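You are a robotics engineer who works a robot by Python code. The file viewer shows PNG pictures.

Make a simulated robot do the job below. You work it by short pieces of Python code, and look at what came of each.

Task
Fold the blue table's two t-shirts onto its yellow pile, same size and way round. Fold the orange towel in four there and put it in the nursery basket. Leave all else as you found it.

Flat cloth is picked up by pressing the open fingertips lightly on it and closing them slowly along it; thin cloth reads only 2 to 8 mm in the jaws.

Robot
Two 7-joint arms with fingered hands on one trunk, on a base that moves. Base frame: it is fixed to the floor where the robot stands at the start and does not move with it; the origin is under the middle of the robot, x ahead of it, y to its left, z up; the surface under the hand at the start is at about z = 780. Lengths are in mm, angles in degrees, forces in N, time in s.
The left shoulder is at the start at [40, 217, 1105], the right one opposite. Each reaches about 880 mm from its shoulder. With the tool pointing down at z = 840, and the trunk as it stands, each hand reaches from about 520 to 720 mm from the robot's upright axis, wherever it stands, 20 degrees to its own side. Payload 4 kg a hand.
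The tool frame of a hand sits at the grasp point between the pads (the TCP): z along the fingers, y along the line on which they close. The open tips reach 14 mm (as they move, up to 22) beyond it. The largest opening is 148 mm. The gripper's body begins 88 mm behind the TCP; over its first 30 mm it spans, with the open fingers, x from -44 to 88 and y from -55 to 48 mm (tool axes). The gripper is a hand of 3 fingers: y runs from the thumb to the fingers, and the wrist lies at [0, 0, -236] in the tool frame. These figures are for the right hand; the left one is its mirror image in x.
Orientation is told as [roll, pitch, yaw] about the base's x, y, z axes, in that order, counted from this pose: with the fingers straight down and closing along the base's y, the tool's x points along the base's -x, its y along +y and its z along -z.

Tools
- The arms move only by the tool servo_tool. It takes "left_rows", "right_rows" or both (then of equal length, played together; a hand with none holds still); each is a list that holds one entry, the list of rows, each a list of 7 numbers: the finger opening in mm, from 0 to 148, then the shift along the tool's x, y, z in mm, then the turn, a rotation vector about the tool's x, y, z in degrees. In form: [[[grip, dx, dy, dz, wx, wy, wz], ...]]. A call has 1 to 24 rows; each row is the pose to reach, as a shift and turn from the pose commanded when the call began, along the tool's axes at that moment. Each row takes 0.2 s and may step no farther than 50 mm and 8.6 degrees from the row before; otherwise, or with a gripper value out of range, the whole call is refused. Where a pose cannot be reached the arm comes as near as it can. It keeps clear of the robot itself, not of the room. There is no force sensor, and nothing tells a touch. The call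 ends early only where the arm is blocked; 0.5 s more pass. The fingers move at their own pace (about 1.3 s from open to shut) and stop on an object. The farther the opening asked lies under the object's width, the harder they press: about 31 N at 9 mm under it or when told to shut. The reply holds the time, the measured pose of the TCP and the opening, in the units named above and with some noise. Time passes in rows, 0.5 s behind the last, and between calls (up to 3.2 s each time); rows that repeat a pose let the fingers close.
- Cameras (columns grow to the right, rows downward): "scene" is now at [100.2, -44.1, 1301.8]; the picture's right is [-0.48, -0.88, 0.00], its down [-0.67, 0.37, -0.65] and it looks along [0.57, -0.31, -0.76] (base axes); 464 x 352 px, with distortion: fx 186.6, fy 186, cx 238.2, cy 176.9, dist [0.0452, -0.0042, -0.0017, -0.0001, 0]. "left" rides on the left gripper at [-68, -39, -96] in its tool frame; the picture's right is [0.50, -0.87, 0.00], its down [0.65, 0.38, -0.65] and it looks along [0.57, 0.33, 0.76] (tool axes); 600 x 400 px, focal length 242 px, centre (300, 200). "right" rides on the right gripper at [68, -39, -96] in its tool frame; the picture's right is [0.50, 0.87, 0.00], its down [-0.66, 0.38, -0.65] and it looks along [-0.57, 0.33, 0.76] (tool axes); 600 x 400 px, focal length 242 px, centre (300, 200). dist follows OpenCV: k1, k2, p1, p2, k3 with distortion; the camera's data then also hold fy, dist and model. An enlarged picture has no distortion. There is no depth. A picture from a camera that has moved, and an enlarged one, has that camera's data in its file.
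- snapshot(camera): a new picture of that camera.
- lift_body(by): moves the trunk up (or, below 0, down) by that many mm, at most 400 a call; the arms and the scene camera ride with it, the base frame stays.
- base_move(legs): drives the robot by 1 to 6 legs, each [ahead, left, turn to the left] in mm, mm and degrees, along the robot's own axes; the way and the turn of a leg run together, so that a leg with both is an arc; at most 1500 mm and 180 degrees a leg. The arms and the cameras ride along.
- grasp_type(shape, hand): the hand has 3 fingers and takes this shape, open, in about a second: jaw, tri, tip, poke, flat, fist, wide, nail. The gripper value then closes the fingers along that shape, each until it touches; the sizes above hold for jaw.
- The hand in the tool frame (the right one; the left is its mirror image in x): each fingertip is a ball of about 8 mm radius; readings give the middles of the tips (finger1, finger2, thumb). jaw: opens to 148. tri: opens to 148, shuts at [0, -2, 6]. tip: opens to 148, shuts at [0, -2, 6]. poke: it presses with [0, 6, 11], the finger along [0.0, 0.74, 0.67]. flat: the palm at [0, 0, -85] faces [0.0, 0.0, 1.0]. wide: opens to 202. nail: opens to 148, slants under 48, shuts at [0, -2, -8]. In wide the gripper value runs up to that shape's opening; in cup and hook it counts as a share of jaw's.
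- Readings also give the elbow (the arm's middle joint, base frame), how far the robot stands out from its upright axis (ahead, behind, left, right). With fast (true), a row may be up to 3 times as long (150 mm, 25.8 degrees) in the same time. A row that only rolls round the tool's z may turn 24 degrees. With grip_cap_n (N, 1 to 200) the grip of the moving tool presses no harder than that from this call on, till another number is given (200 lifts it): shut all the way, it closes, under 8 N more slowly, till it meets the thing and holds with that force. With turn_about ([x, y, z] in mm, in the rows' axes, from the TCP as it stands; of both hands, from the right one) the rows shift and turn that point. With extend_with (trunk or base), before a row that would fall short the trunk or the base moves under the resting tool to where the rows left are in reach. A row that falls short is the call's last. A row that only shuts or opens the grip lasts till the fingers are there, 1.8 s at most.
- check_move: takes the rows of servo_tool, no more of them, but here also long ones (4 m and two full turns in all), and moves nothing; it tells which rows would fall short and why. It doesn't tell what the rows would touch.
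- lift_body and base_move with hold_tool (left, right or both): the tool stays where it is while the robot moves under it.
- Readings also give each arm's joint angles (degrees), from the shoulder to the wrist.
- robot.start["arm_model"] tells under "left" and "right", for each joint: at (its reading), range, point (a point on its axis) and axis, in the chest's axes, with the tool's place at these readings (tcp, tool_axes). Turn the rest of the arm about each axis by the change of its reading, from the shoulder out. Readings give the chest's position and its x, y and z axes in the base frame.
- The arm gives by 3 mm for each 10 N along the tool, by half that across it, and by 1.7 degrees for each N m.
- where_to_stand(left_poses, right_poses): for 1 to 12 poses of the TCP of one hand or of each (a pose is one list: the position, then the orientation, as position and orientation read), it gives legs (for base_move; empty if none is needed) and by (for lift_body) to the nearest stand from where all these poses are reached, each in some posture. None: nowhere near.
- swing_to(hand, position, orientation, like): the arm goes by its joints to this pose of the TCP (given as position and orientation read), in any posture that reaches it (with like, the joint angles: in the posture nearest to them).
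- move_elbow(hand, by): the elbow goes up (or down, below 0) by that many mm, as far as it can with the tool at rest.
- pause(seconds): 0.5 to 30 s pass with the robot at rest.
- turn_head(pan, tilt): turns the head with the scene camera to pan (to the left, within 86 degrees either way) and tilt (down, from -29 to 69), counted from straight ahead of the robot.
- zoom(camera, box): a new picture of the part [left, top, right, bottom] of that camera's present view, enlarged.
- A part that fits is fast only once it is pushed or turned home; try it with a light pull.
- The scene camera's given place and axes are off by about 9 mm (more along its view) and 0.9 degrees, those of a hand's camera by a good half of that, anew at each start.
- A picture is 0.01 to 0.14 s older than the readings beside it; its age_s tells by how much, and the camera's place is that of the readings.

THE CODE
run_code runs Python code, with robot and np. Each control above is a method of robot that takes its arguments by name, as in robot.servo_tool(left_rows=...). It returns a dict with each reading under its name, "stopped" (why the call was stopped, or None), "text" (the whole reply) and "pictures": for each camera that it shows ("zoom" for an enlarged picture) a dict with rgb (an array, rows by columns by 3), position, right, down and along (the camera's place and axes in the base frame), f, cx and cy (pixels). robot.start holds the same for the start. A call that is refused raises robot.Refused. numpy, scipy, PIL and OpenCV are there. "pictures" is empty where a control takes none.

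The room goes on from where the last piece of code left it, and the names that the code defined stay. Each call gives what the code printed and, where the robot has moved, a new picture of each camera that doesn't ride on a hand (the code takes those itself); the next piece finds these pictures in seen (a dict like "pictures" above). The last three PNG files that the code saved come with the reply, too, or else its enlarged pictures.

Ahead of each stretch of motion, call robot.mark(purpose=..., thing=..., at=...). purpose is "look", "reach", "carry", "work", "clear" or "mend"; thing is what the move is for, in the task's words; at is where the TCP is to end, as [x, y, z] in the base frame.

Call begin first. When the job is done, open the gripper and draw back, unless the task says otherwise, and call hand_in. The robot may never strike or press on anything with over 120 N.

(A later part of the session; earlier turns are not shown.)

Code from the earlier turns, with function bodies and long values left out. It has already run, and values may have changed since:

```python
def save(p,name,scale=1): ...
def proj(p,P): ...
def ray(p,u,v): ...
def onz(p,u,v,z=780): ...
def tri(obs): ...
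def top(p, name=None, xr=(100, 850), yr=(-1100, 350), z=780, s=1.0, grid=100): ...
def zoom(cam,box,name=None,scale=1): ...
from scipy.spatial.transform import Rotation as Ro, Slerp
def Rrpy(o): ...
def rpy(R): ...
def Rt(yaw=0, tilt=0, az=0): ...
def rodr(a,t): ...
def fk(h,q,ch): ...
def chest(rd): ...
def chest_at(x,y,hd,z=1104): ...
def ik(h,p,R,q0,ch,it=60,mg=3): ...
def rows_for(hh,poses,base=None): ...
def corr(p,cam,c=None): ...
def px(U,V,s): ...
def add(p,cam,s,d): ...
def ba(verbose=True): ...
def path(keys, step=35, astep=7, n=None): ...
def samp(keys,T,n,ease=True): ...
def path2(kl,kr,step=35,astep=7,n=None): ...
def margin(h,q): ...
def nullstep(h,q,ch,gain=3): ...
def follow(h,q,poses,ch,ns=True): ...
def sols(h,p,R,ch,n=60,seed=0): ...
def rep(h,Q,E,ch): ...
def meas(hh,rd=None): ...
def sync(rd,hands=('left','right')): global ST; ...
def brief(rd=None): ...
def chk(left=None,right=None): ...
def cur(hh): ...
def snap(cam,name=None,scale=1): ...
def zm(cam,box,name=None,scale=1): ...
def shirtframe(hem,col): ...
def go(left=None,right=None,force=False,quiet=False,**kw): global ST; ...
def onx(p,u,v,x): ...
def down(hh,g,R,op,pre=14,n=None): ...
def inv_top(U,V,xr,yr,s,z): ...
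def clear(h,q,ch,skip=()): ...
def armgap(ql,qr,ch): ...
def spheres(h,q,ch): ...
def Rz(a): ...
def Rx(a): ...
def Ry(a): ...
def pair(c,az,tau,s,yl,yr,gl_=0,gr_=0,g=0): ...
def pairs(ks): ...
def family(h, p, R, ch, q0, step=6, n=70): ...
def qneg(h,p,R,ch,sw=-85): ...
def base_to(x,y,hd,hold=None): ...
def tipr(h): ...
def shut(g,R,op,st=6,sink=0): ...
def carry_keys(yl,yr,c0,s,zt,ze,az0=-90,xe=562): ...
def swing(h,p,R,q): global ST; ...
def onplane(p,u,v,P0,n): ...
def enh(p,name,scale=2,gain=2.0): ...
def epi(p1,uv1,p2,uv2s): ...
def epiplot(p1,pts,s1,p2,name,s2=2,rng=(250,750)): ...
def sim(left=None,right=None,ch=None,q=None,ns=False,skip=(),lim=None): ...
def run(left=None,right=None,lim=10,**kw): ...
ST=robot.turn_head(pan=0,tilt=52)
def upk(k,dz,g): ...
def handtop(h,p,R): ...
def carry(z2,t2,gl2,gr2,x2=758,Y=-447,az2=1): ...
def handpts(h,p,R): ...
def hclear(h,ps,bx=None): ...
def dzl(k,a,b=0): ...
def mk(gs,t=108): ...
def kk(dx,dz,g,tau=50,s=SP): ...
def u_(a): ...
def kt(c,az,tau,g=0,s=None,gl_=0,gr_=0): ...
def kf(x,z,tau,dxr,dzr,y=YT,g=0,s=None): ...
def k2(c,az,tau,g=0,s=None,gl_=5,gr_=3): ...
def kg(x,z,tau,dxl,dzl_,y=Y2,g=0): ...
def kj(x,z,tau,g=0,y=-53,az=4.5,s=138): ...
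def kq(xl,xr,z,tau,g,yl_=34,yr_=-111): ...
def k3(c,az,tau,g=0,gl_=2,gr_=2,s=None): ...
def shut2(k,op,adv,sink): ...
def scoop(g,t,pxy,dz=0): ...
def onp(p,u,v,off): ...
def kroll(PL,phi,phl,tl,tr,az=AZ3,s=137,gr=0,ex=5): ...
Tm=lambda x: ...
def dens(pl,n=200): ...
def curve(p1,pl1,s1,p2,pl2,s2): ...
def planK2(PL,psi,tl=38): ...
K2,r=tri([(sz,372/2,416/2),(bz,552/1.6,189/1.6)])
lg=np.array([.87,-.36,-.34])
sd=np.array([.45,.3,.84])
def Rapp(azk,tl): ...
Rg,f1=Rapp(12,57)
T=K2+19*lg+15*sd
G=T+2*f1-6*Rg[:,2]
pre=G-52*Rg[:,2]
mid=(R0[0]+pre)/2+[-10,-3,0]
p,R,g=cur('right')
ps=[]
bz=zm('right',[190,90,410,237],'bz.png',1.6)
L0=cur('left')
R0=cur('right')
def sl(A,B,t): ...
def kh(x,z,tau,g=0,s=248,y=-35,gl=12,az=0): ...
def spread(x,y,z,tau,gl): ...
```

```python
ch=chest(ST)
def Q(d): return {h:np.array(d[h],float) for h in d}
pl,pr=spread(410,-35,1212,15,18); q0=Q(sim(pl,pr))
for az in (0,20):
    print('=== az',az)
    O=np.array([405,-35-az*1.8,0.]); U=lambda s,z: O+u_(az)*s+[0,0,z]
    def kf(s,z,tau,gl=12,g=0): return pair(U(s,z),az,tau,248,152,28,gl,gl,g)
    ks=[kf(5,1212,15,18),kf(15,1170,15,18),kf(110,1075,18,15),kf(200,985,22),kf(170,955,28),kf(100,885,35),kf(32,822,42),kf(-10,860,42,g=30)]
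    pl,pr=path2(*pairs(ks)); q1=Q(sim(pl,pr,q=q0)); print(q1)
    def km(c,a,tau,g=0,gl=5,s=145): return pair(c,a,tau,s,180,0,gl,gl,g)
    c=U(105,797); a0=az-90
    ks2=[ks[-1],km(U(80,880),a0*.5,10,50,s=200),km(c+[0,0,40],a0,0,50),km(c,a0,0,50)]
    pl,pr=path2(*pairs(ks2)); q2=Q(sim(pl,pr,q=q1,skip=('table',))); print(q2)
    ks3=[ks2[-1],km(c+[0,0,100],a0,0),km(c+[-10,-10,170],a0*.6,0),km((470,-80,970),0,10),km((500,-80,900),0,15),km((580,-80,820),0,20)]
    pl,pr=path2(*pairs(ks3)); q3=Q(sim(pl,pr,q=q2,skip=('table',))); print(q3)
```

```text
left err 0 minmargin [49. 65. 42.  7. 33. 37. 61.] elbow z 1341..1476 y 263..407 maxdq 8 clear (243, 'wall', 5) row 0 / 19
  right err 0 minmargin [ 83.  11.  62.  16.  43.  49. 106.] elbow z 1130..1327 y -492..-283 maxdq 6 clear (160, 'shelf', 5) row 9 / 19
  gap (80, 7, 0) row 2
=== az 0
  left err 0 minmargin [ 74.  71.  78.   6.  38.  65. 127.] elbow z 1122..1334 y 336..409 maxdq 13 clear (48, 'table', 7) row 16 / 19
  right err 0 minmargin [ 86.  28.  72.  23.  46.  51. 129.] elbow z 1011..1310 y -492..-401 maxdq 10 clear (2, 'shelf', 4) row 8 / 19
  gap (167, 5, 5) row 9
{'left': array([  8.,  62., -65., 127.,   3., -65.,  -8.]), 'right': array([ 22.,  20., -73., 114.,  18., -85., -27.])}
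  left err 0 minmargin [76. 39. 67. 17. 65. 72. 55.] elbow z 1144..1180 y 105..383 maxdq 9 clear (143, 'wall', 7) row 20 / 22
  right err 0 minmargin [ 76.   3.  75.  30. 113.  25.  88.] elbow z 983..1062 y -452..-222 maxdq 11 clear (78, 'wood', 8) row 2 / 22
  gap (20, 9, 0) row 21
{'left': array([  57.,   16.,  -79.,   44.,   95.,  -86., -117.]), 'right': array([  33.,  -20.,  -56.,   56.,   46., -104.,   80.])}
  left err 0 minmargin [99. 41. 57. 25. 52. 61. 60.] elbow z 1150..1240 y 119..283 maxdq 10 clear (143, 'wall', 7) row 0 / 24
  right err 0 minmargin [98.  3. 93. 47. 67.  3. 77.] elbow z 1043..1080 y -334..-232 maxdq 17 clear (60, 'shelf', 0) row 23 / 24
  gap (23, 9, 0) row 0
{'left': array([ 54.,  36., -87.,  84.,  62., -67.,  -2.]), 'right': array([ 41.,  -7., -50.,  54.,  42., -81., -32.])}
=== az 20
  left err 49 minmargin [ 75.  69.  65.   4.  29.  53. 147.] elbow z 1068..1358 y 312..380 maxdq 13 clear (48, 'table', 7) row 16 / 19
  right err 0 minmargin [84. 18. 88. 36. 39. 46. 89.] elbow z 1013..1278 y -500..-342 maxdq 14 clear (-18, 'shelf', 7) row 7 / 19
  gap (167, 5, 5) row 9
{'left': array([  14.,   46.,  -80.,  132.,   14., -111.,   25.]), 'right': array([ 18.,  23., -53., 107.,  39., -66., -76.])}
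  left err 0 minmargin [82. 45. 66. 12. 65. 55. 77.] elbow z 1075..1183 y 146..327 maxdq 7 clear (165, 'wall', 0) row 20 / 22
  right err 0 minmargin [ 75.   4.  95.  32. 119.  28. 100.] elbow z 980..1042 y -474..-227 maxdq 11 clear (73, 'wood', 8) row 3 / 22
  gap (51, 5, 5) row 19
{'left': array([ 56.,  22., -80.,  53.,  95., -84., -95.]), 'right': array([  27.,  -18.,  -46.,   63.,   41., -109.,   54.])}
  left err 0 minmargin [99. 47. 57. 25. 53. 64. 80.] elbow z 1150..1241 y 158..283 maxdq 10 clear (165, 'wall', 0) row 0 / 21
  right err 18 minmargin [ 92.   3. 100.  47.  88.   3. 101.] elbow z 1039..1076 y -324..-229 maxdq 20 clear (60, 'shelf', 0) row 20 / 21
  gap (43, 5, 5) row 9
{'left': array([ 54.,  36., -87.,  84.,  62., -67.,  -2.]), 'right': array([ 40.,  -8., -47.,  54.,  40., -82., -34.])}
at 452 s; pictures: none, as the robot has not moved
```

```python
def km(c,a,tau,g=0,gl=5,s=145): return pair(c,a,tau,s,180,0,gl,gl,g)
def chain(xo,y,az,sgn=-1,tend=32):
    O=np.array([xo,y,0.]); U=lambda s,z: O+u_(az)*s+[0,0,z]
    def kf(s,z,tau,gl=12,gr=8,g=0): return pair(U(s,z),az,tau,248,152,28,gl,gr,g)
    ks=[kf(0,1212,10,16,16),kf(12,1170,12,16,14),kf(105,1075,20,14,8),kf(195,985,27,12,4),kf(168,955,29,12,4),kf(100,885,31),kf(34,816,tend),kf(-5,830,tend,g=30)]
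    c=U(105,797); a0=az+sgn*90
    ks2=[km(U(70,885),a0*.5,8,50,s=200),km(c+[0,0,40],a0,0,50),km(c,a0,0,50)]
    ks3=[km(c+[0,0,100],a0,0),km(c+[0,0,165],a0*.6,3),km((c[0]+20,c[1],965),0,12),km((c[0],c[1],900),0,18),km((c[0]-80,c[1],820),0,24)]
    return ks,ks2,ks3
for xo,y,az,sgn in ((385,-70,0,-1),(370,-110,0,-1),(375,-130,12,-1),(365,-120,0,1),(375,-70,-15,1)):
    print('=====',xo,y,az,sgn)
    ks,ks2,ks3=chain(xo,y,az,sgn)
    pl,pr=spread(xo,y,1212,10,16); sl_,sr_=[pl[i] for i in (5,10,14)],[pr[i] for i in (5,10,14)]
    pl[-1]=ks[0][0]; pr[-1]=ks[0][1]; q0=Q(sim(pl,pr))
    q1=Q(sim(*path2(*pairs(ks)),q=q0))
    q2=Q(sim(*path2(*pairs([ks[-1]]+ks2)),q=q1,skip=('table',)))
    q3=Q(sim(*path2(*pairs([ks2[-1]]+ks3)),q=q2,skip=('table',)))
    l_,r_=pairs(ks+ks2+ks3)
    try: print(chk(sl_+l_,sr_+r_))
    except Exception as e: print('ERR',e)
```

```text
===== 385 -70 0 -1
  left err 0 minmargin [49. 65. 43.  4. 27. 37. 62.] elbow z 1345..1476 y 264..379 maxdq 7 clear (243, 'wall', 5) row 0 / 19
  right err 0 minmargin [ 83.  10.  62.  10.  34.  47. 106.] elbow z 1131..1333 y -520..-283 maxdq 6 clear (162, 'shelf', 5) row 8 / 19
  gap (78, 7, 0) row 2
  left err 2 minmargin [ 77.  77.  81.   3.  32.  57. 137.] elbow z 1108..1334 y 329..382 maxdq 9 clear (57, 'table', 7) row 16 / 19
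  right err 0 minmargin [ 85.  32.  71.  20.  38.  44. 140.] elbow z 1026..1318 y -516..-426 maxdq 8 clear (9, 'shelf', 5) row 7 / 19
  gap (159, 5, 5) row 9
  left err 0 minmargin [80. 37. 72. 19. 68. 67. 63.] elbow z 1116..1160 y 95..357 maxdq 8 clear (115, 'shelf', 0) row 18 / 21
  right err 0 minmargin [ 77.   3.  73.  29. 115.  16.  95.] elbow z 988..1030 y -474..-223 maxdq 9 clear (85, 'wood', 8) row 3 / 21
  gap (28, 9, 0) row 20
  left err 0 minmargin [101.  39.  63.  26.  56.  57.  67.] elbow z 1105..1210 y 107..290 maxdq 10 clear (111, 'shelf', 0) row 1 / 24
  right err 27 minmargin [84.  3. 91. 45. 95.  6. 78.] elbow z 993..1069 y -368..-229 maxdq 11 clear (73, 'shelf', 4) row 17 / 24
  gap (31, 9, 0) row 0
every row is in reach
===== 370 -110 0 -1
  left err 7 minmargin [49. 65. 43.  3. 26. 37. 62.] elbow z 1353..1475 y 265..344 maxdq 7 clear (243, 'wall', 5) row 0 / 21
  right err 0 minmargin [ 83.  10.  62.   5.  32.  47. 106.] elbow z 1131..1335 y -560..-282 maxdq 6 clear (159, 'shelf', 5) row 9 / 21
  gap (78, 7, 0) row 2
  left err 12 minmargin [ 81.  72.  75.   3.  31.  56. 145.] elbow z 1088..1342 y 308..348 maxdq 9 clear (57, 'table', 7) row 16 / 19
  right err 0 minmargin [ 85.  39.  74.  15.  36.  45. 140.] elbow z 1033..1321 y -556..-464 maxdq 8 clear (8, 'shelf', 5) row 8 / 19
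  gap (159, 5, 5) row 9
  left err 0 minmargin [83. 33. 71. 17. 69. 67. 67.] elbow z 1093..1155 y 71..330 maxdq 8 clear (76, 'shelf', 0) row 18 / 21
  right err 0 minmargin [ 75.   3.  76.  24. 110.  11. 102.] elbow z 983..1029 y -509..-224 maxdq 7 clear (77, 'wood', 8) row 5 / 21
  gap (37, 9, 0) row 20
  left err 0 minmargin [103.  35.  58.  26.  57.  57.  72.] elbow z 1093..1207 y 83..256 maxdq 10 clear (71, 'shelf', 0) row 1 / 24
  right err 34 minmargin [77.  3. 99. 38. 97.  6. 81.] elbow z 982..1048 y -380..-228 maxdq 14 clear (64, 'shelf', 4) row 17 / 24
  gap (40, 9, 0) row 0
left hand would fall short: row 5 (row 5: joint 4 at its end (1 is at the shoulder); short by 22.0 mm and 1.0 degrees; another posture of the arm reaches the last pose; with extend_with the robot looks for a place from which the rows are in reach)
===== 375 -130 12 -1
  left err 26 minmargin [49. 65. 43.  3. 25. 37. 62.] elbow z 1355..1476 y 265..322 maxdq 10 clear (243, 'wall', 5) row 0 / 22
  right err 0 minmargin [ 84.  10.  62.   5.  29.  47. 106.] elbow z 1131..1330 y -578..-282 maxdq 18 clear (150, 'basket', 5) row 21 / 22
  gap (78, 7, 0) row 2
  left err 31 minmargin [ 72.  66.  60.   3.  30.  56. 146.] elbow z 1069..1373 y 288..330 maxdq 10 clear (57, 'table', 7) row 16 / 19
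  right err 0 minmargin [ 86.  34.  84.  24.  33.  46. 113.] elbow z 1032..1304 y -562..-436 maxdq 8 clear (-14, 'shelf', 4) row 8 / 19
  gap (159, 5, 5) row 9
  left err 0 minmargin [91. 37. 61. 15. 67. 63. 78.] elbow z 1076..1175 y 93..295 maxdq 8 clear (96, 'shelf', 0) row 18 / 21
  right err 0 minmargin [ 76.   3.  88.  25. 110.  13. 118.] elbow z 983..1030 y -519..-225 maxdq 8 clear (75, 'wood', 8) row 6 / 21
  gap (51, 5, 5) row 18
  left err 0 minmargin [99. 39. 50. 26. 57. 65. 82.] elbow z 1112..1232 y 105..255 maxdq 10 clear (92, 'shelf', 0) row 2 / 22
  right err 31 minmargin [78.  3. 99. 40. 97.  6. 97.] elbow z 983..1050 y -379..-229 maxdq 14 clear (62, 'shelf', 4) row 15 / 22
  gap (44, 5, 5) row 11
left hand would fall short: row 4, 5, 6 (row 4: joint 4 at its end (1 is at the shoulder); short by 44.0 mm and 12.0 degrees; another posture of the arm reaches the last pose; with extend_with the robot looks for a place from which the rows are in reach)
===== 365 -120 0 1
  left err 11 minmargin [49. 65. 43.  4. 26. 37. 62.] elbow z 1361..1476 y 265..335 maxdq 7 clear (243, 'wall', 5) row 0 / 22
  right err 0 minmargin [ 83.  10.  62.   4.  32.  47. 106.] elbow z 1131..1335 y -570..-282 maxdq 6 clear (159, 'shelf', 5) row 9 / 22
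  gap (78, 7, 0) row 2
  left err 18 minmargin [ 78.  71.  70.   4.  31.  57. 148.] elbow z 1087..1350 y 304..339 maxdq 10 clear (57, 'table', 7) row 16 / 19
  right err 0 minmargin [ 85.  40.  75.  14.  35.  45. 140.] elbow z 1034..1321 y -566..-473 maxdq 8 clear (12, 'shelf', 5) row 8 / 19
  gap (159, 5, 5) row 9
  left err 0 minmargin [79. 30. 72. 11. 73.  3. 67.] elbow z 992..1083 y 88..320 maxdq 11 clear (178, 'shelf', 0) row 18 / 21
  right err 22 minmargin [90.  5. 57. 20. 65. 62. 48.] elbow z 1039..1182 y -523..-253 maxdq 20 clear (11, 'shelf', 0) row 13 / 21
  gap (8, 0, 9) row 19
  left err 0 minmargin [65. 28. 92. 23. 47.  3. 38.] elbow z 981..1079 y 77..175 maxdq 20 clear (173, 'shelf', 4) row 16 / 24
  right err 15 minmargin [93.  5. 40. 21. 54. 66. 49.] elbow z 1122..1248 y -477..-252 maxdq 10 clear (26, 'shelf', 7) row 6 / 24
  gap (8, 0, 9) row 0
left hand would fall short: row 5 (row 5: joint 4 at its end (1 is at the shoulder); short by 41.0 mm and 2.0 degrees; another posture of the arm reaches the last pose; with extend_with the robot looks for a place from which the rows are in reach)
right hand would fall short: row 13, 14, 15 (row 13: the arm would meet the robot's body; short by 10.0 mm and 5.0 degrees; another posture of the arm reaches the last pose; with extend_with the robot looks for a place from which the rows are in reach)
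===== 375 -70 -15 1
  left err 2 minmargin [49. 65. 43.  3. 24. 37. 62.] elbow z 1334..1476 y 264..379 maxdq 25 clear (242, 'wall', 5) row 0 / 20
  right err 0 minmargin [ 76.  10.  62.   8.  36.  46. 106.] elbow z 1131..1372 y -521..-282 maxdq 22 clear (167, 'shelf', 5) row 8 / 20
  gap (79, 7, 0) row 2
  left err 0 minmargin [ 73.  69.  86.  11.  29.  55. 117.] elbow z 1099..1322 y 289..372 maxdq 8 clear (57, 'table', 7) row 16 / 19
  right err 0 minmargin [ 78.  41.  55.   9.  40.  44. 137.] elbow z 1033..1358 y -510..-465 maxdq 8 clear (35, 'shelf', 5) row 8 / 19
  gap (159, 5, 5) row 9
  left err 0 minmargin [71. 35. 95. 12. 79. 13. 87.] elbow z 991..1110 y 122..361 maxdq 10 clear (197, 'shelf', 0) row 18 / 21
  right err 25 minmargin [99.  7. 56. 23. 65. 54. 63.] elbow z 1040..1181 y -472..-263 maxdq 16 clear (24, 'shelf', 0) row 14 / 21
  gap (35, 0, 2) row 20
  left err 0 minmargin [ 63.  33. 101.  23.  47.   3.  58.] elbow z 980..1072 y 114..193 maxdq 21 clear (191, 'shelf', 4) row 12 / 21
  right err 19 minmargin [94.  5. 40. 23. 55. 67. 65.] elbow z 1121..1247 y -455..-252 maxdq 12 clear (36, 'shelf', 7) row 5 / 21
  gap (36, 0, 9) row 2
right hand would fall short: row 13, 14, 15 (row 13: the arm would meet the robot's body; short by 10.0 mm and 4.0 degrees; another posture of the arm reaches the last pose; with extend_with the robot looks for a place from which the rows are in reach)
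at 452 s; pictures: scene
```

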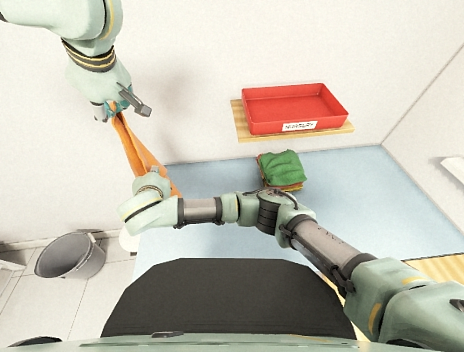

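```python
XO,YC=390,-50
pl,pr=spread(XO,YC,1212,10,15)
print(max(round(float(np.linalg.norm(x[0]-y[0]))) for x,y in zip(pl,pr)))
robot.mark(purpose='mend',thing='orange towel',at=pr[-1][0].round().tolist())
run(pl,pr,lim=30)
```

```text
248
  left err 0 minmargin [49. 65. 43.  6. 26. 37. 62.] elbow z 1346..1476 y 264..390 maxdq 7 clear (243, 'wall', 5) row 0 / 19
  right err 0 minmargin [ 82.  10.  62.  13.  35.  46. 106.] elbow z 1131..1334 y -496..-283 maxdq 6 clear (166, 'shelf', 5) row 8 / 19
  gap (79, 7, 0) row 2
left [ 388.1   72.6 1213.4] d [-1.9 -1.4  1.4] ang 0.4 grip 10.5 q [90, 71, -63, 139, 139, -110, -4] elb [273.9, 388.0, 1347.0] tips [[-3.7, 4.7, 2.3], [6.9, -1.7, 1.8], [-0.3, -6.7, 3.0]]
right [ 388.9 -174.8 1213.3] d [-1.1 -0.8  1.3] ang 0.2 grip 9.2 q [89, 19, -67, 122, 130, -117, 12] elb [335.0, -499.0, 1340.0] tips [[6.4, 5.4, 3.2], [-6.7, 0.2, 2.3], [-0.5, -8.4, 3.6]]
t 456.5 base [-2.3, -128.4, -9.6] chest z 1333.5 stopped None
tips 11.1 13.4
at 457 s; pictures: scene
```

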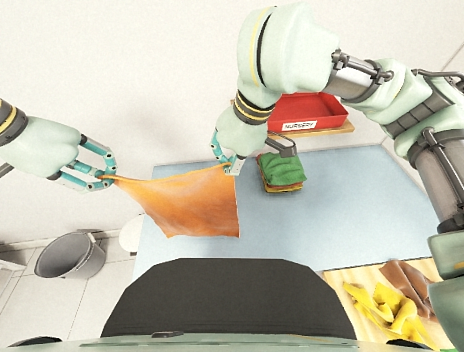

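```python
a=snap('left','a.png',1.4); b=snap('right','b.png',1.4); s=zm('scene',[90,90,330,280],'s.png',2)
```

```text
at 458 s; pictures: a.png, b.png, s.png
```

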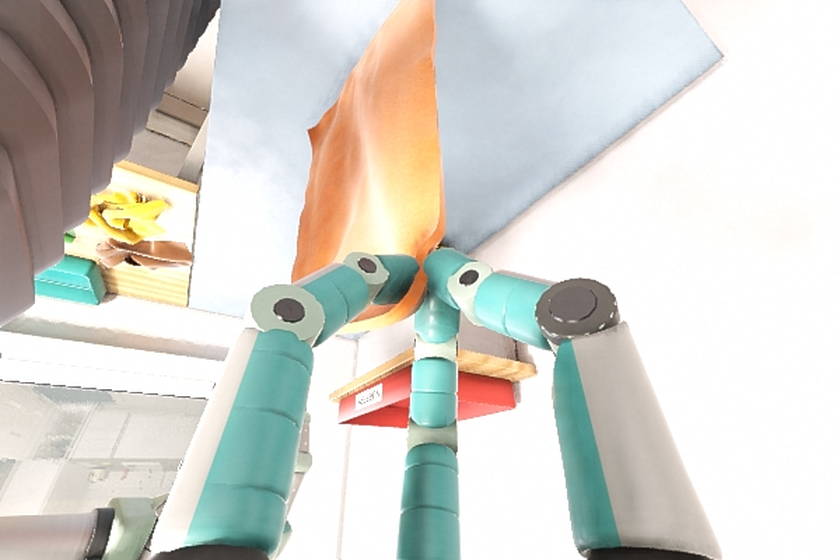

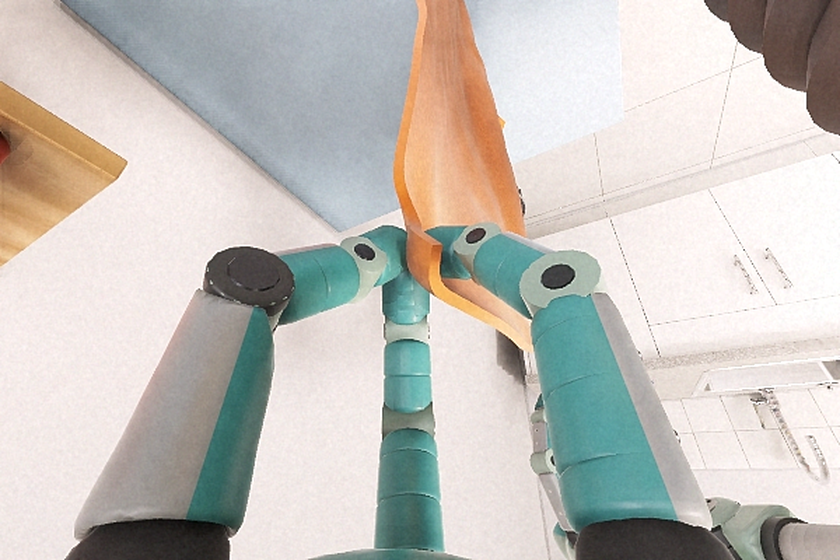

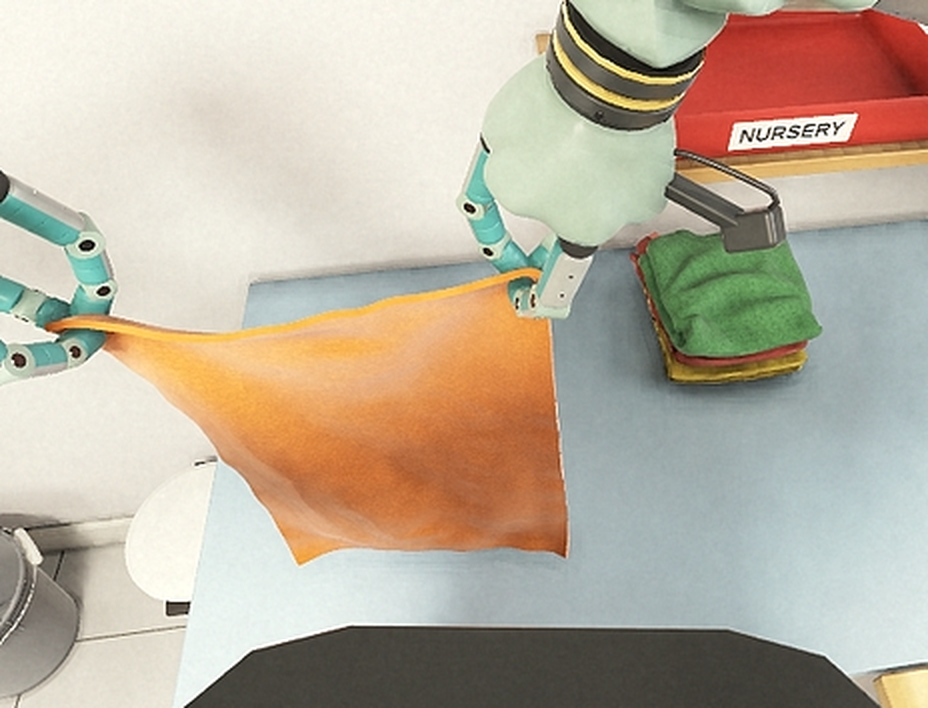

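```python
s=zm('scene',[140,190,260,280],'s.png',2); a2=zm('left',[180,50,300,130],'a2.png',1.3); b2=zm('right',[300,40,420,120],'b2.png',1.3)
az_=zm('left',[230,140,380,240],'az.png',1.3)
save(s,'s.png',2); save(a2,'a2.png',1.3); save(b2,'b2.png',1.3)
```

```text
at 458 s; pictures: s.png, a2.png, b2.png
```

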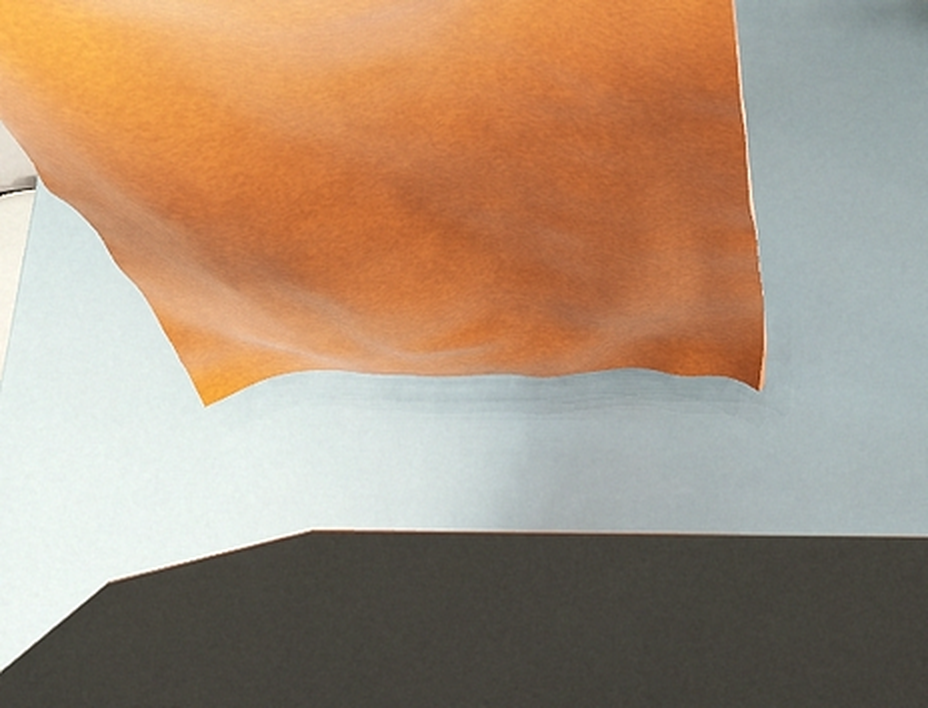

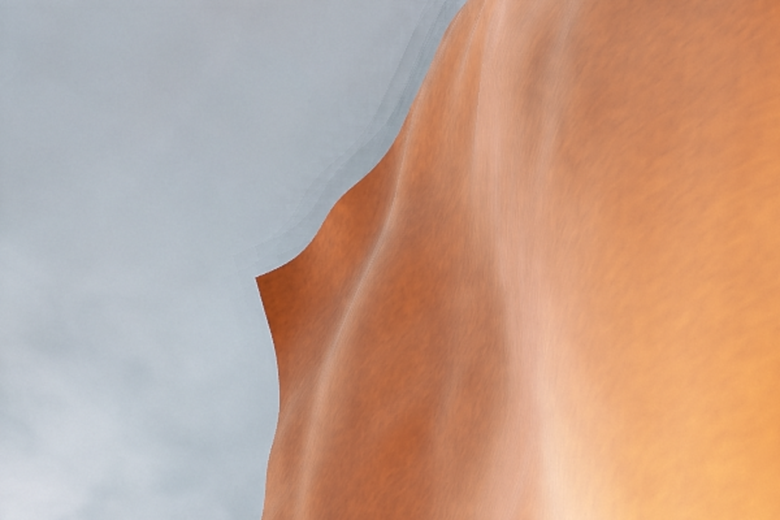

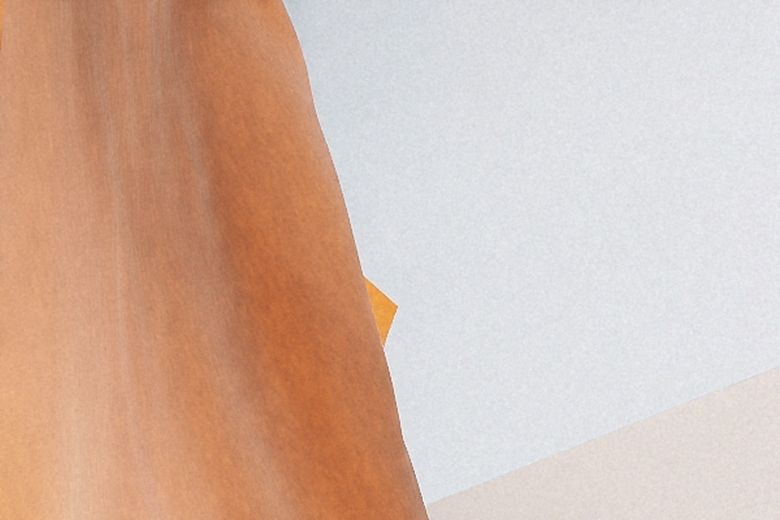

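```python
print('left',tri([(s,205/2,406/2),(b2,398/1.3,306/1.3)]))
print('right',tri([(s,760/2,391/2),(a2,256/1.3,277/1.3)]))
print([onz(s,u/2,v/2,815).round() for u,v in ((205,406),(310,371),(450,377),(630,369),(760,391))])
save(az_,'az.png',1.4)
```

```text
left (array([386.2,  64. , 824.4]), array([0.5, 0.5]))
right (array([ 357.4, -199.7,  808.3]), array([0.6, 0.6]))
[array([390.,  67., 815.]), array([399.,  17., 815.]), array([385., -50., 815.]), array([ 375., -138.,  815.]), array([ 355., -199.,  815.])]
at 458 s; pictures: az.png
```

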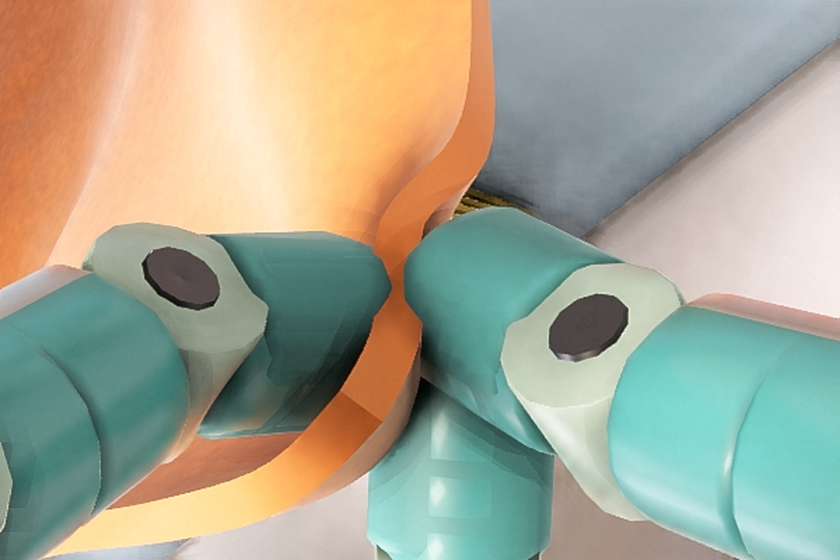

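```python
def kf(x,z,tau,gl=12,gr=8,g=0,dz=0,y=YC,s=248):
    l,r=pair((x,y,z),0,tau,s,152,28,gl,gr,g)
    return (l[0]-[0,0,dz],l[1],g),(r[0]+[0,0,dz],r[1],g)
ks=[(cur('left'),cur('right')),kf(400,1180,12,15,13,dz=5),kf(440,1143,17,14,9,dz=5),kf(520,1063,27,12,3,dz=5),kf(594,984,34,10,0,dz=5),kf(578,950,34,10,2,dz=4),kf(510,893,33,10,6,dz=3),kf(458,846,32,10,8,dz=1)]
pl,pr=path2(*pairs(ks),step=27)
print(len(pl),hclear('right',pr),hclear('left',pl)); sim(pl,pr); print(chk(pl,pr))
print([((x[0]+y[0])/2)[[0,2]].round().tolist() for x,y in zip(pl,pr)])
```

```text
21 {'shelf': (16, 10, 13)} {}
  left err 0 minmargin [ 84.  76.  80.   4.  30.  56. 137.] elbow z 1132..1336 y 338..393 maxdq 7 clear (89, 'table', 7) row 20 / 21
  right err 0 minmargin [ 83.  30.  67.  23.  37.  41. 146.] elbow z 1062..1330 y -494..-409 maxdq 7 clear (18, 'shelf', 5) row 10 / 21
  gap (154, 5, 5) row 12
every row is in reach
[[392.0, 1200.0], [400.0, 1179.0], [417.0, 1161.0], [438.0, 1144.0], [457.0, 1127.0], [475.0, 1109.0], [493.0, 1091.0], [511.0, 1072.0], [530.0, 1054.0], [552.0, 1036.0], [574.0, 1018.0], [590.0, 999.0], [593.0, 979.0], [582.0, 955.0], [566.0, 936.0], [547.0, 920.0], [525.0, 905.0], [505.0, 889.0], [487.0, 872.0], [468.0, 855.0], [458.0, 846.0]]
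at 458 s; pictures: scene
```

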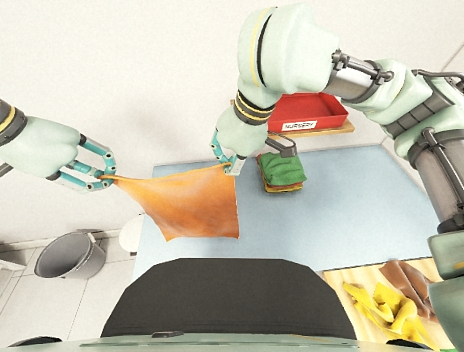

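```python
YC=-40
ks=[(cur('left'),cur('right')),kf(399,1181,12,15,13,dz=5,y=-43),kf(438,1143,17,14,9,dz=5,y=YC),kf(518,1063,28,12,2,dz=5,y=YC),kf(592,984,35,10,0,dz=5,y=YC),kf(577,950,35,10,2,dz=4,y=YC),kf(510,893,33,10,6,dz=3,y=YC),kf(458,846,32,10,8,dz=1,y=YC)]
pl,pr=path2(*pairs(ks),step=25)
print(len(pl),hclear('right',pr))
robot.mark(purpose='work',thing='orange towel',at=pr[-1][0].round().tolist())
run(pl,pr,lim=15)
a=snap('left','a.png',1.5); b=snap('right','b.png',1.5); s=zm('scene',[120,150,280,270],'s.png',2)
```

```text
23 {'shelf': (24, 10, 14)}
  left err 0 minmargin [ 84.  75.  80.   4.  29.  55. 137.] elbow z 1139..1336 y 346..398 maxdq 7 clear (89, 'table', 7) row 22 / 23
  right err 0 minmargin [ 83.  29.  64.  23.  37.  41. 148.] elbow z 1066..1331 y -491..-404 maxdq 7 clear (29, 'shelf', 5) row 11 / 23
  gap (154, 5, 5) row 13
left [456.7  83.1 846.5] d [-1.3 -0.9  1.5] ang 0.3 grip 10.5 q [23, 59, -67, 118, 30, -65, -20] elb [216.0, 360.0, 1143.0] tips [[-2.6, 6.0, 1.9], [8.3, -2.3, 3.2], [-0.3, -6.7, 3.0]]
right [ 457.5 -164.4  848.1] d [-0.5 -0.4  1.1] ang 0.1 grip 9.2 q [42, 16, -84, 101, 40, -87, -18] elb [227.0, -458.0, 1067.0] tips [[7.0, 4.4, 3.1], [-6.7, 0.2, 2.3], [-0.5, -8.4, 3.6]]
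t 463.8 base [-2.3, -128.4, -9.6] chest z 1332.8 stopped None
tips 12.1 13.3
at 464 s; pictures: scene, a.png, b.png, s.png
```

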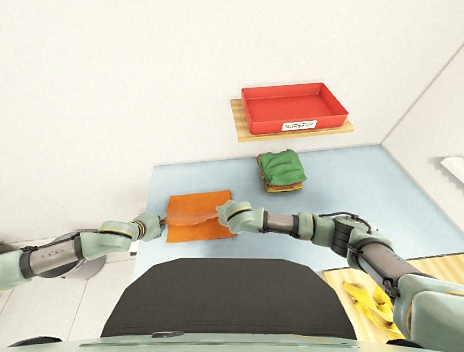

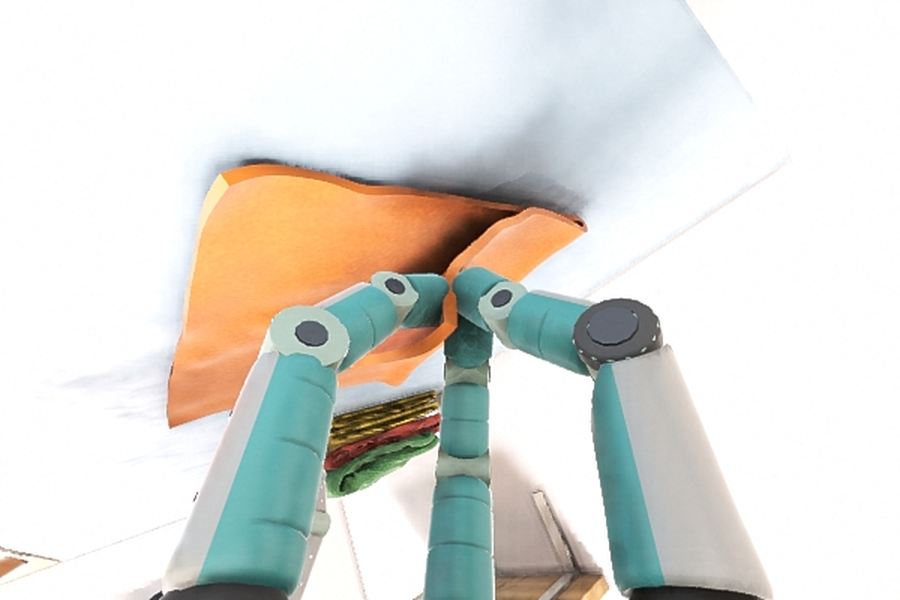

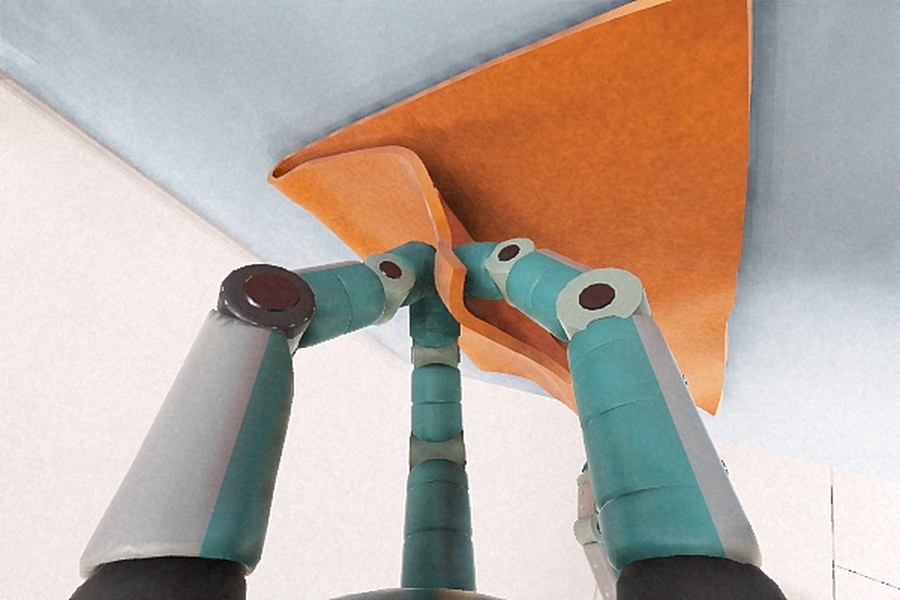

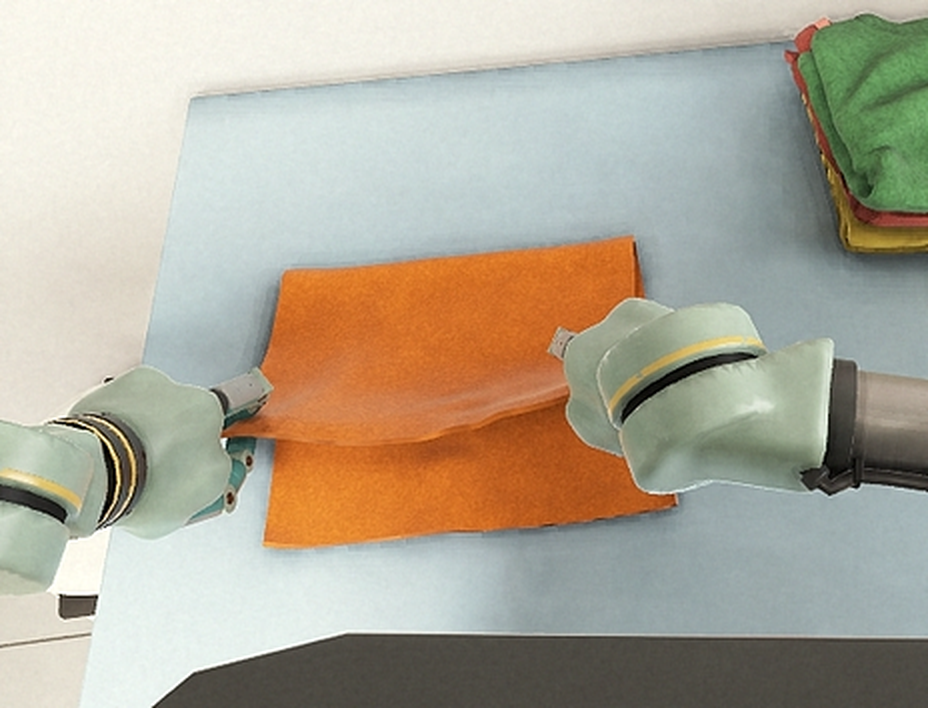

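```python
print('NL',tri([(s,264/2,545/2),(a,222/1.5,176/1.5),(b,716/1.5,414/1.5)]))
print('NR',tri([(s,677/2,505/2),(a,168/1.5,428/1.5)]))
print('FL',tri([(s,285/2,270/2),(a,586/1.5,227/1.5)]))
print('FR',tri([(s,633/2,237/2),(b,268/1.5,178/1.5)]))
print('near edge',[onz(s,u/2,v/2,785).round() for u,v in ((264,544),(370,540),(440,532),(530,528),(600,516),(677,504))])
print('near edge b',[onz(b,u/1.5,v/1.5,785).round() for u,v in ((748,5),(748,150),(738,280),(727,340),(716,414))])
print('right edge b',[onz(b,u/1.5,v/1.5,785).round() for u,v in ((660,3),(500,62),(350,127))])
print('left edge a',[onz(a,u/1.5,v/1.5,785).round() for u,v in ((360,186),(440,196),(510,208))])
```

```text
NL (array([396.4,  75.9, 792.2]), array([1.7, 1.3, 0.9]))
NR (array([ 383. , -198.6,  787.1]), array([2.5, 2.5]))
FL (array([611.3,  74.4, 791.5]), array([0., 0.]))
FR (array([ 595.4, -197. ,  798. ]), array([0.2, 0.2]))
near edge [array([398.,  77., 785.]), array([390.,   8., 785.]), array([388., -38., 785.]), array([381., -98., 785.]), array([ 382., -146.,  785.]), array([ 382., -199.,  785.])]
near edge b [array([ 381., -188.,  785.]), array([ 381., -148.,  785.]), array([384., -80., 785.]), array([389., -25., 785.]), array([398., 101., 785.])]
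right edge b [array([ 398., -196.,  785.]), array([ 442., -198.,  785.]), array([ 522., -199.,  785.])]
left edge a [array([446.,  74., 785.]), array([486.,  76., 785.]), array([536.,  75., 785.])]
at 464 s; pictures: none, as the robot has not moved
```

```python
def two(pl_,pr_,tau,g=0,gl=10,gr=8):
    l,r=pair((0,0,0),0,tau,0,152,28,gl,gr,g)
    return (np.array(pl_,float),l[1],g),(np.array(pr_,float),r[1],g)
ks=[(cur('left'),cur('right')),two((440,74,842),(425,-177,842),33),two((429,72,828),(410,-181,828),35),two((428,72,814),(408,-181,814),36)]
pl,pr=path2(*pairs(ks),step=14)
for k in (two((427,72,813),(407,-181,813),36,8),two((425,72,814),(405,-181,814),36,18),two((420,73,815),(400,-182,815),36,26),two((408,74,816),(388,-183,816),35,28),two((394,75,821),(374,-184,821),32,28),two((385,76,836),(366,-184,836),28,30),two((385,76,852),(368,-184,852),24,32)):
    pl.append(k[0]); pr.append(k[1])
print(len(pl),hclear('left',pl),hclear('right',pr))
robot.mark(purpose='work',thing='orange towel',at=[408,-181,814])
run(pl,pr,lim=10)
a=snap('left','a.png',1.5); b=snap('right','b.png',1.5); s=zm('scene',[120,150,280,270],'s.png',2)
```

```text
13 {'table': (15, 6, 9)} {'table': (15, 6, 3)}
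  left err 0 minmargin [ 80.  78.  79.  16. 126.  89. 152.] elbow z 1111..1145 y 351..371 maxdq 10 clear (51, 'table', 7) row 6 / 13
  right err 0 minmargin [ 99.  40.  59.  29. 115.  63. 154.] elbow z 1041..1067 y -485..-459 maxdq 9 clear (53, 'table', 7) row 6 / 13
  gap (162, 5, 5) row 0
left [384.7  75.6 852.8] d [-0.3 -0.4  0.8] ang 0.3 grip 30.9 q [20, 61, -67, 128, 37, -75, -15] elb [202.0, 369.0, 1147.0] tips [[-21.5, 11.3, 5.2], [21.0, 11.9, 5.8], [-0.4, -24.1, 5.4]]
right [ 368.7 -184.6  851.3] d [ 0.7 -0.6 -0.7] ang 0.1 grip 31.1 q [36, 22, -82, 116, 49, -101, -12] elb [188.0, -485.0, 1051.0] tips [[19.8, 12.0, 6.6], [-21.3, 12.4, 6.1], [0.2, -23.9, 6.3]]
t 467.9 base [-2.3, -128.4, -9.6] chest z 1332.8 stopped None
tips 41.9 41.4
at 468 s; pictures: scene, a.png, b.png, s.png
```

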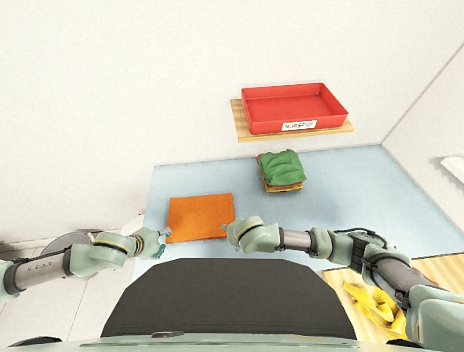

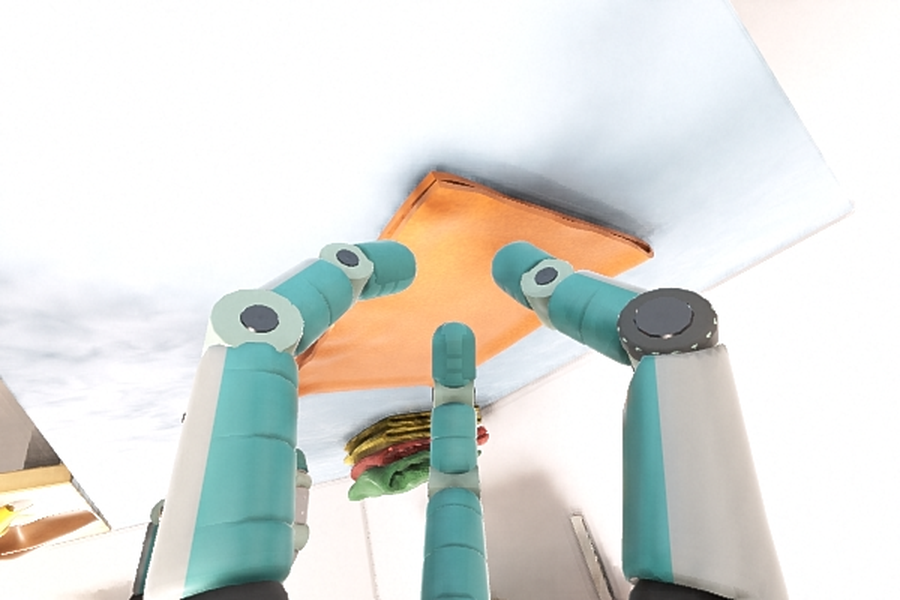

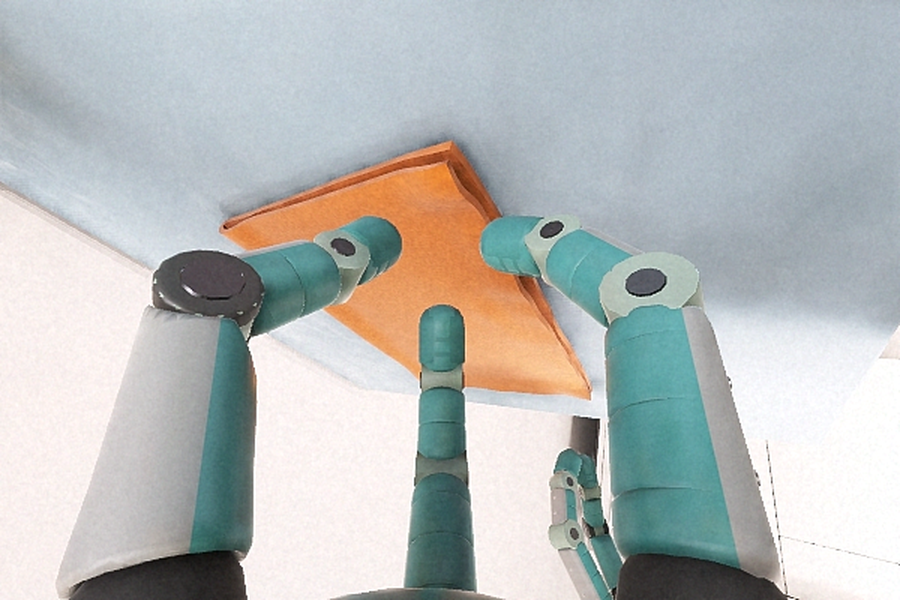

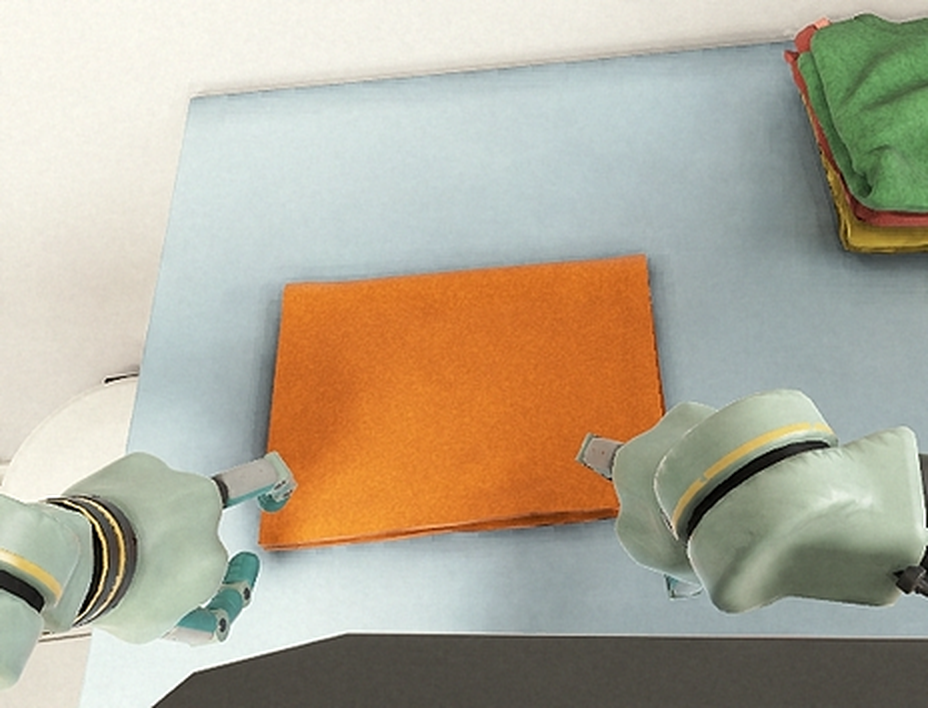

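```python
sz=zm('scene',[160,222,240,252],'sz.png',2.2); bz=zm('right',[280,80,420,280],'bz.png',2); az_=zm('left',[180,100,450,280],'az.png',1.6)
print([onz(s,u/2,v/2,790).round() for u,v in ((259,545),(286,285),(645,255),(465,270))])
print([onz(b,u/1.5,v/1.5,785).round() for u,v in ((451,146),(224,228))],[onz(b,u/1.5,v/1.5,791).round() for u,v in ((445,164),(224,230))])
```

```text
[array([396.,  79., 790.]), array([598.,  73., 790.]), array([ 582., -205.,  790.]), array([590., -64., 790.])]
[array([ 380., -196.,  785.]), array([ 587., -201.,  785.])] [array([ 384., -192.,  791.]), array([ 576., -203.,  791.])]
at 468 s; pictures: sz.png, bz.png, az.png
```

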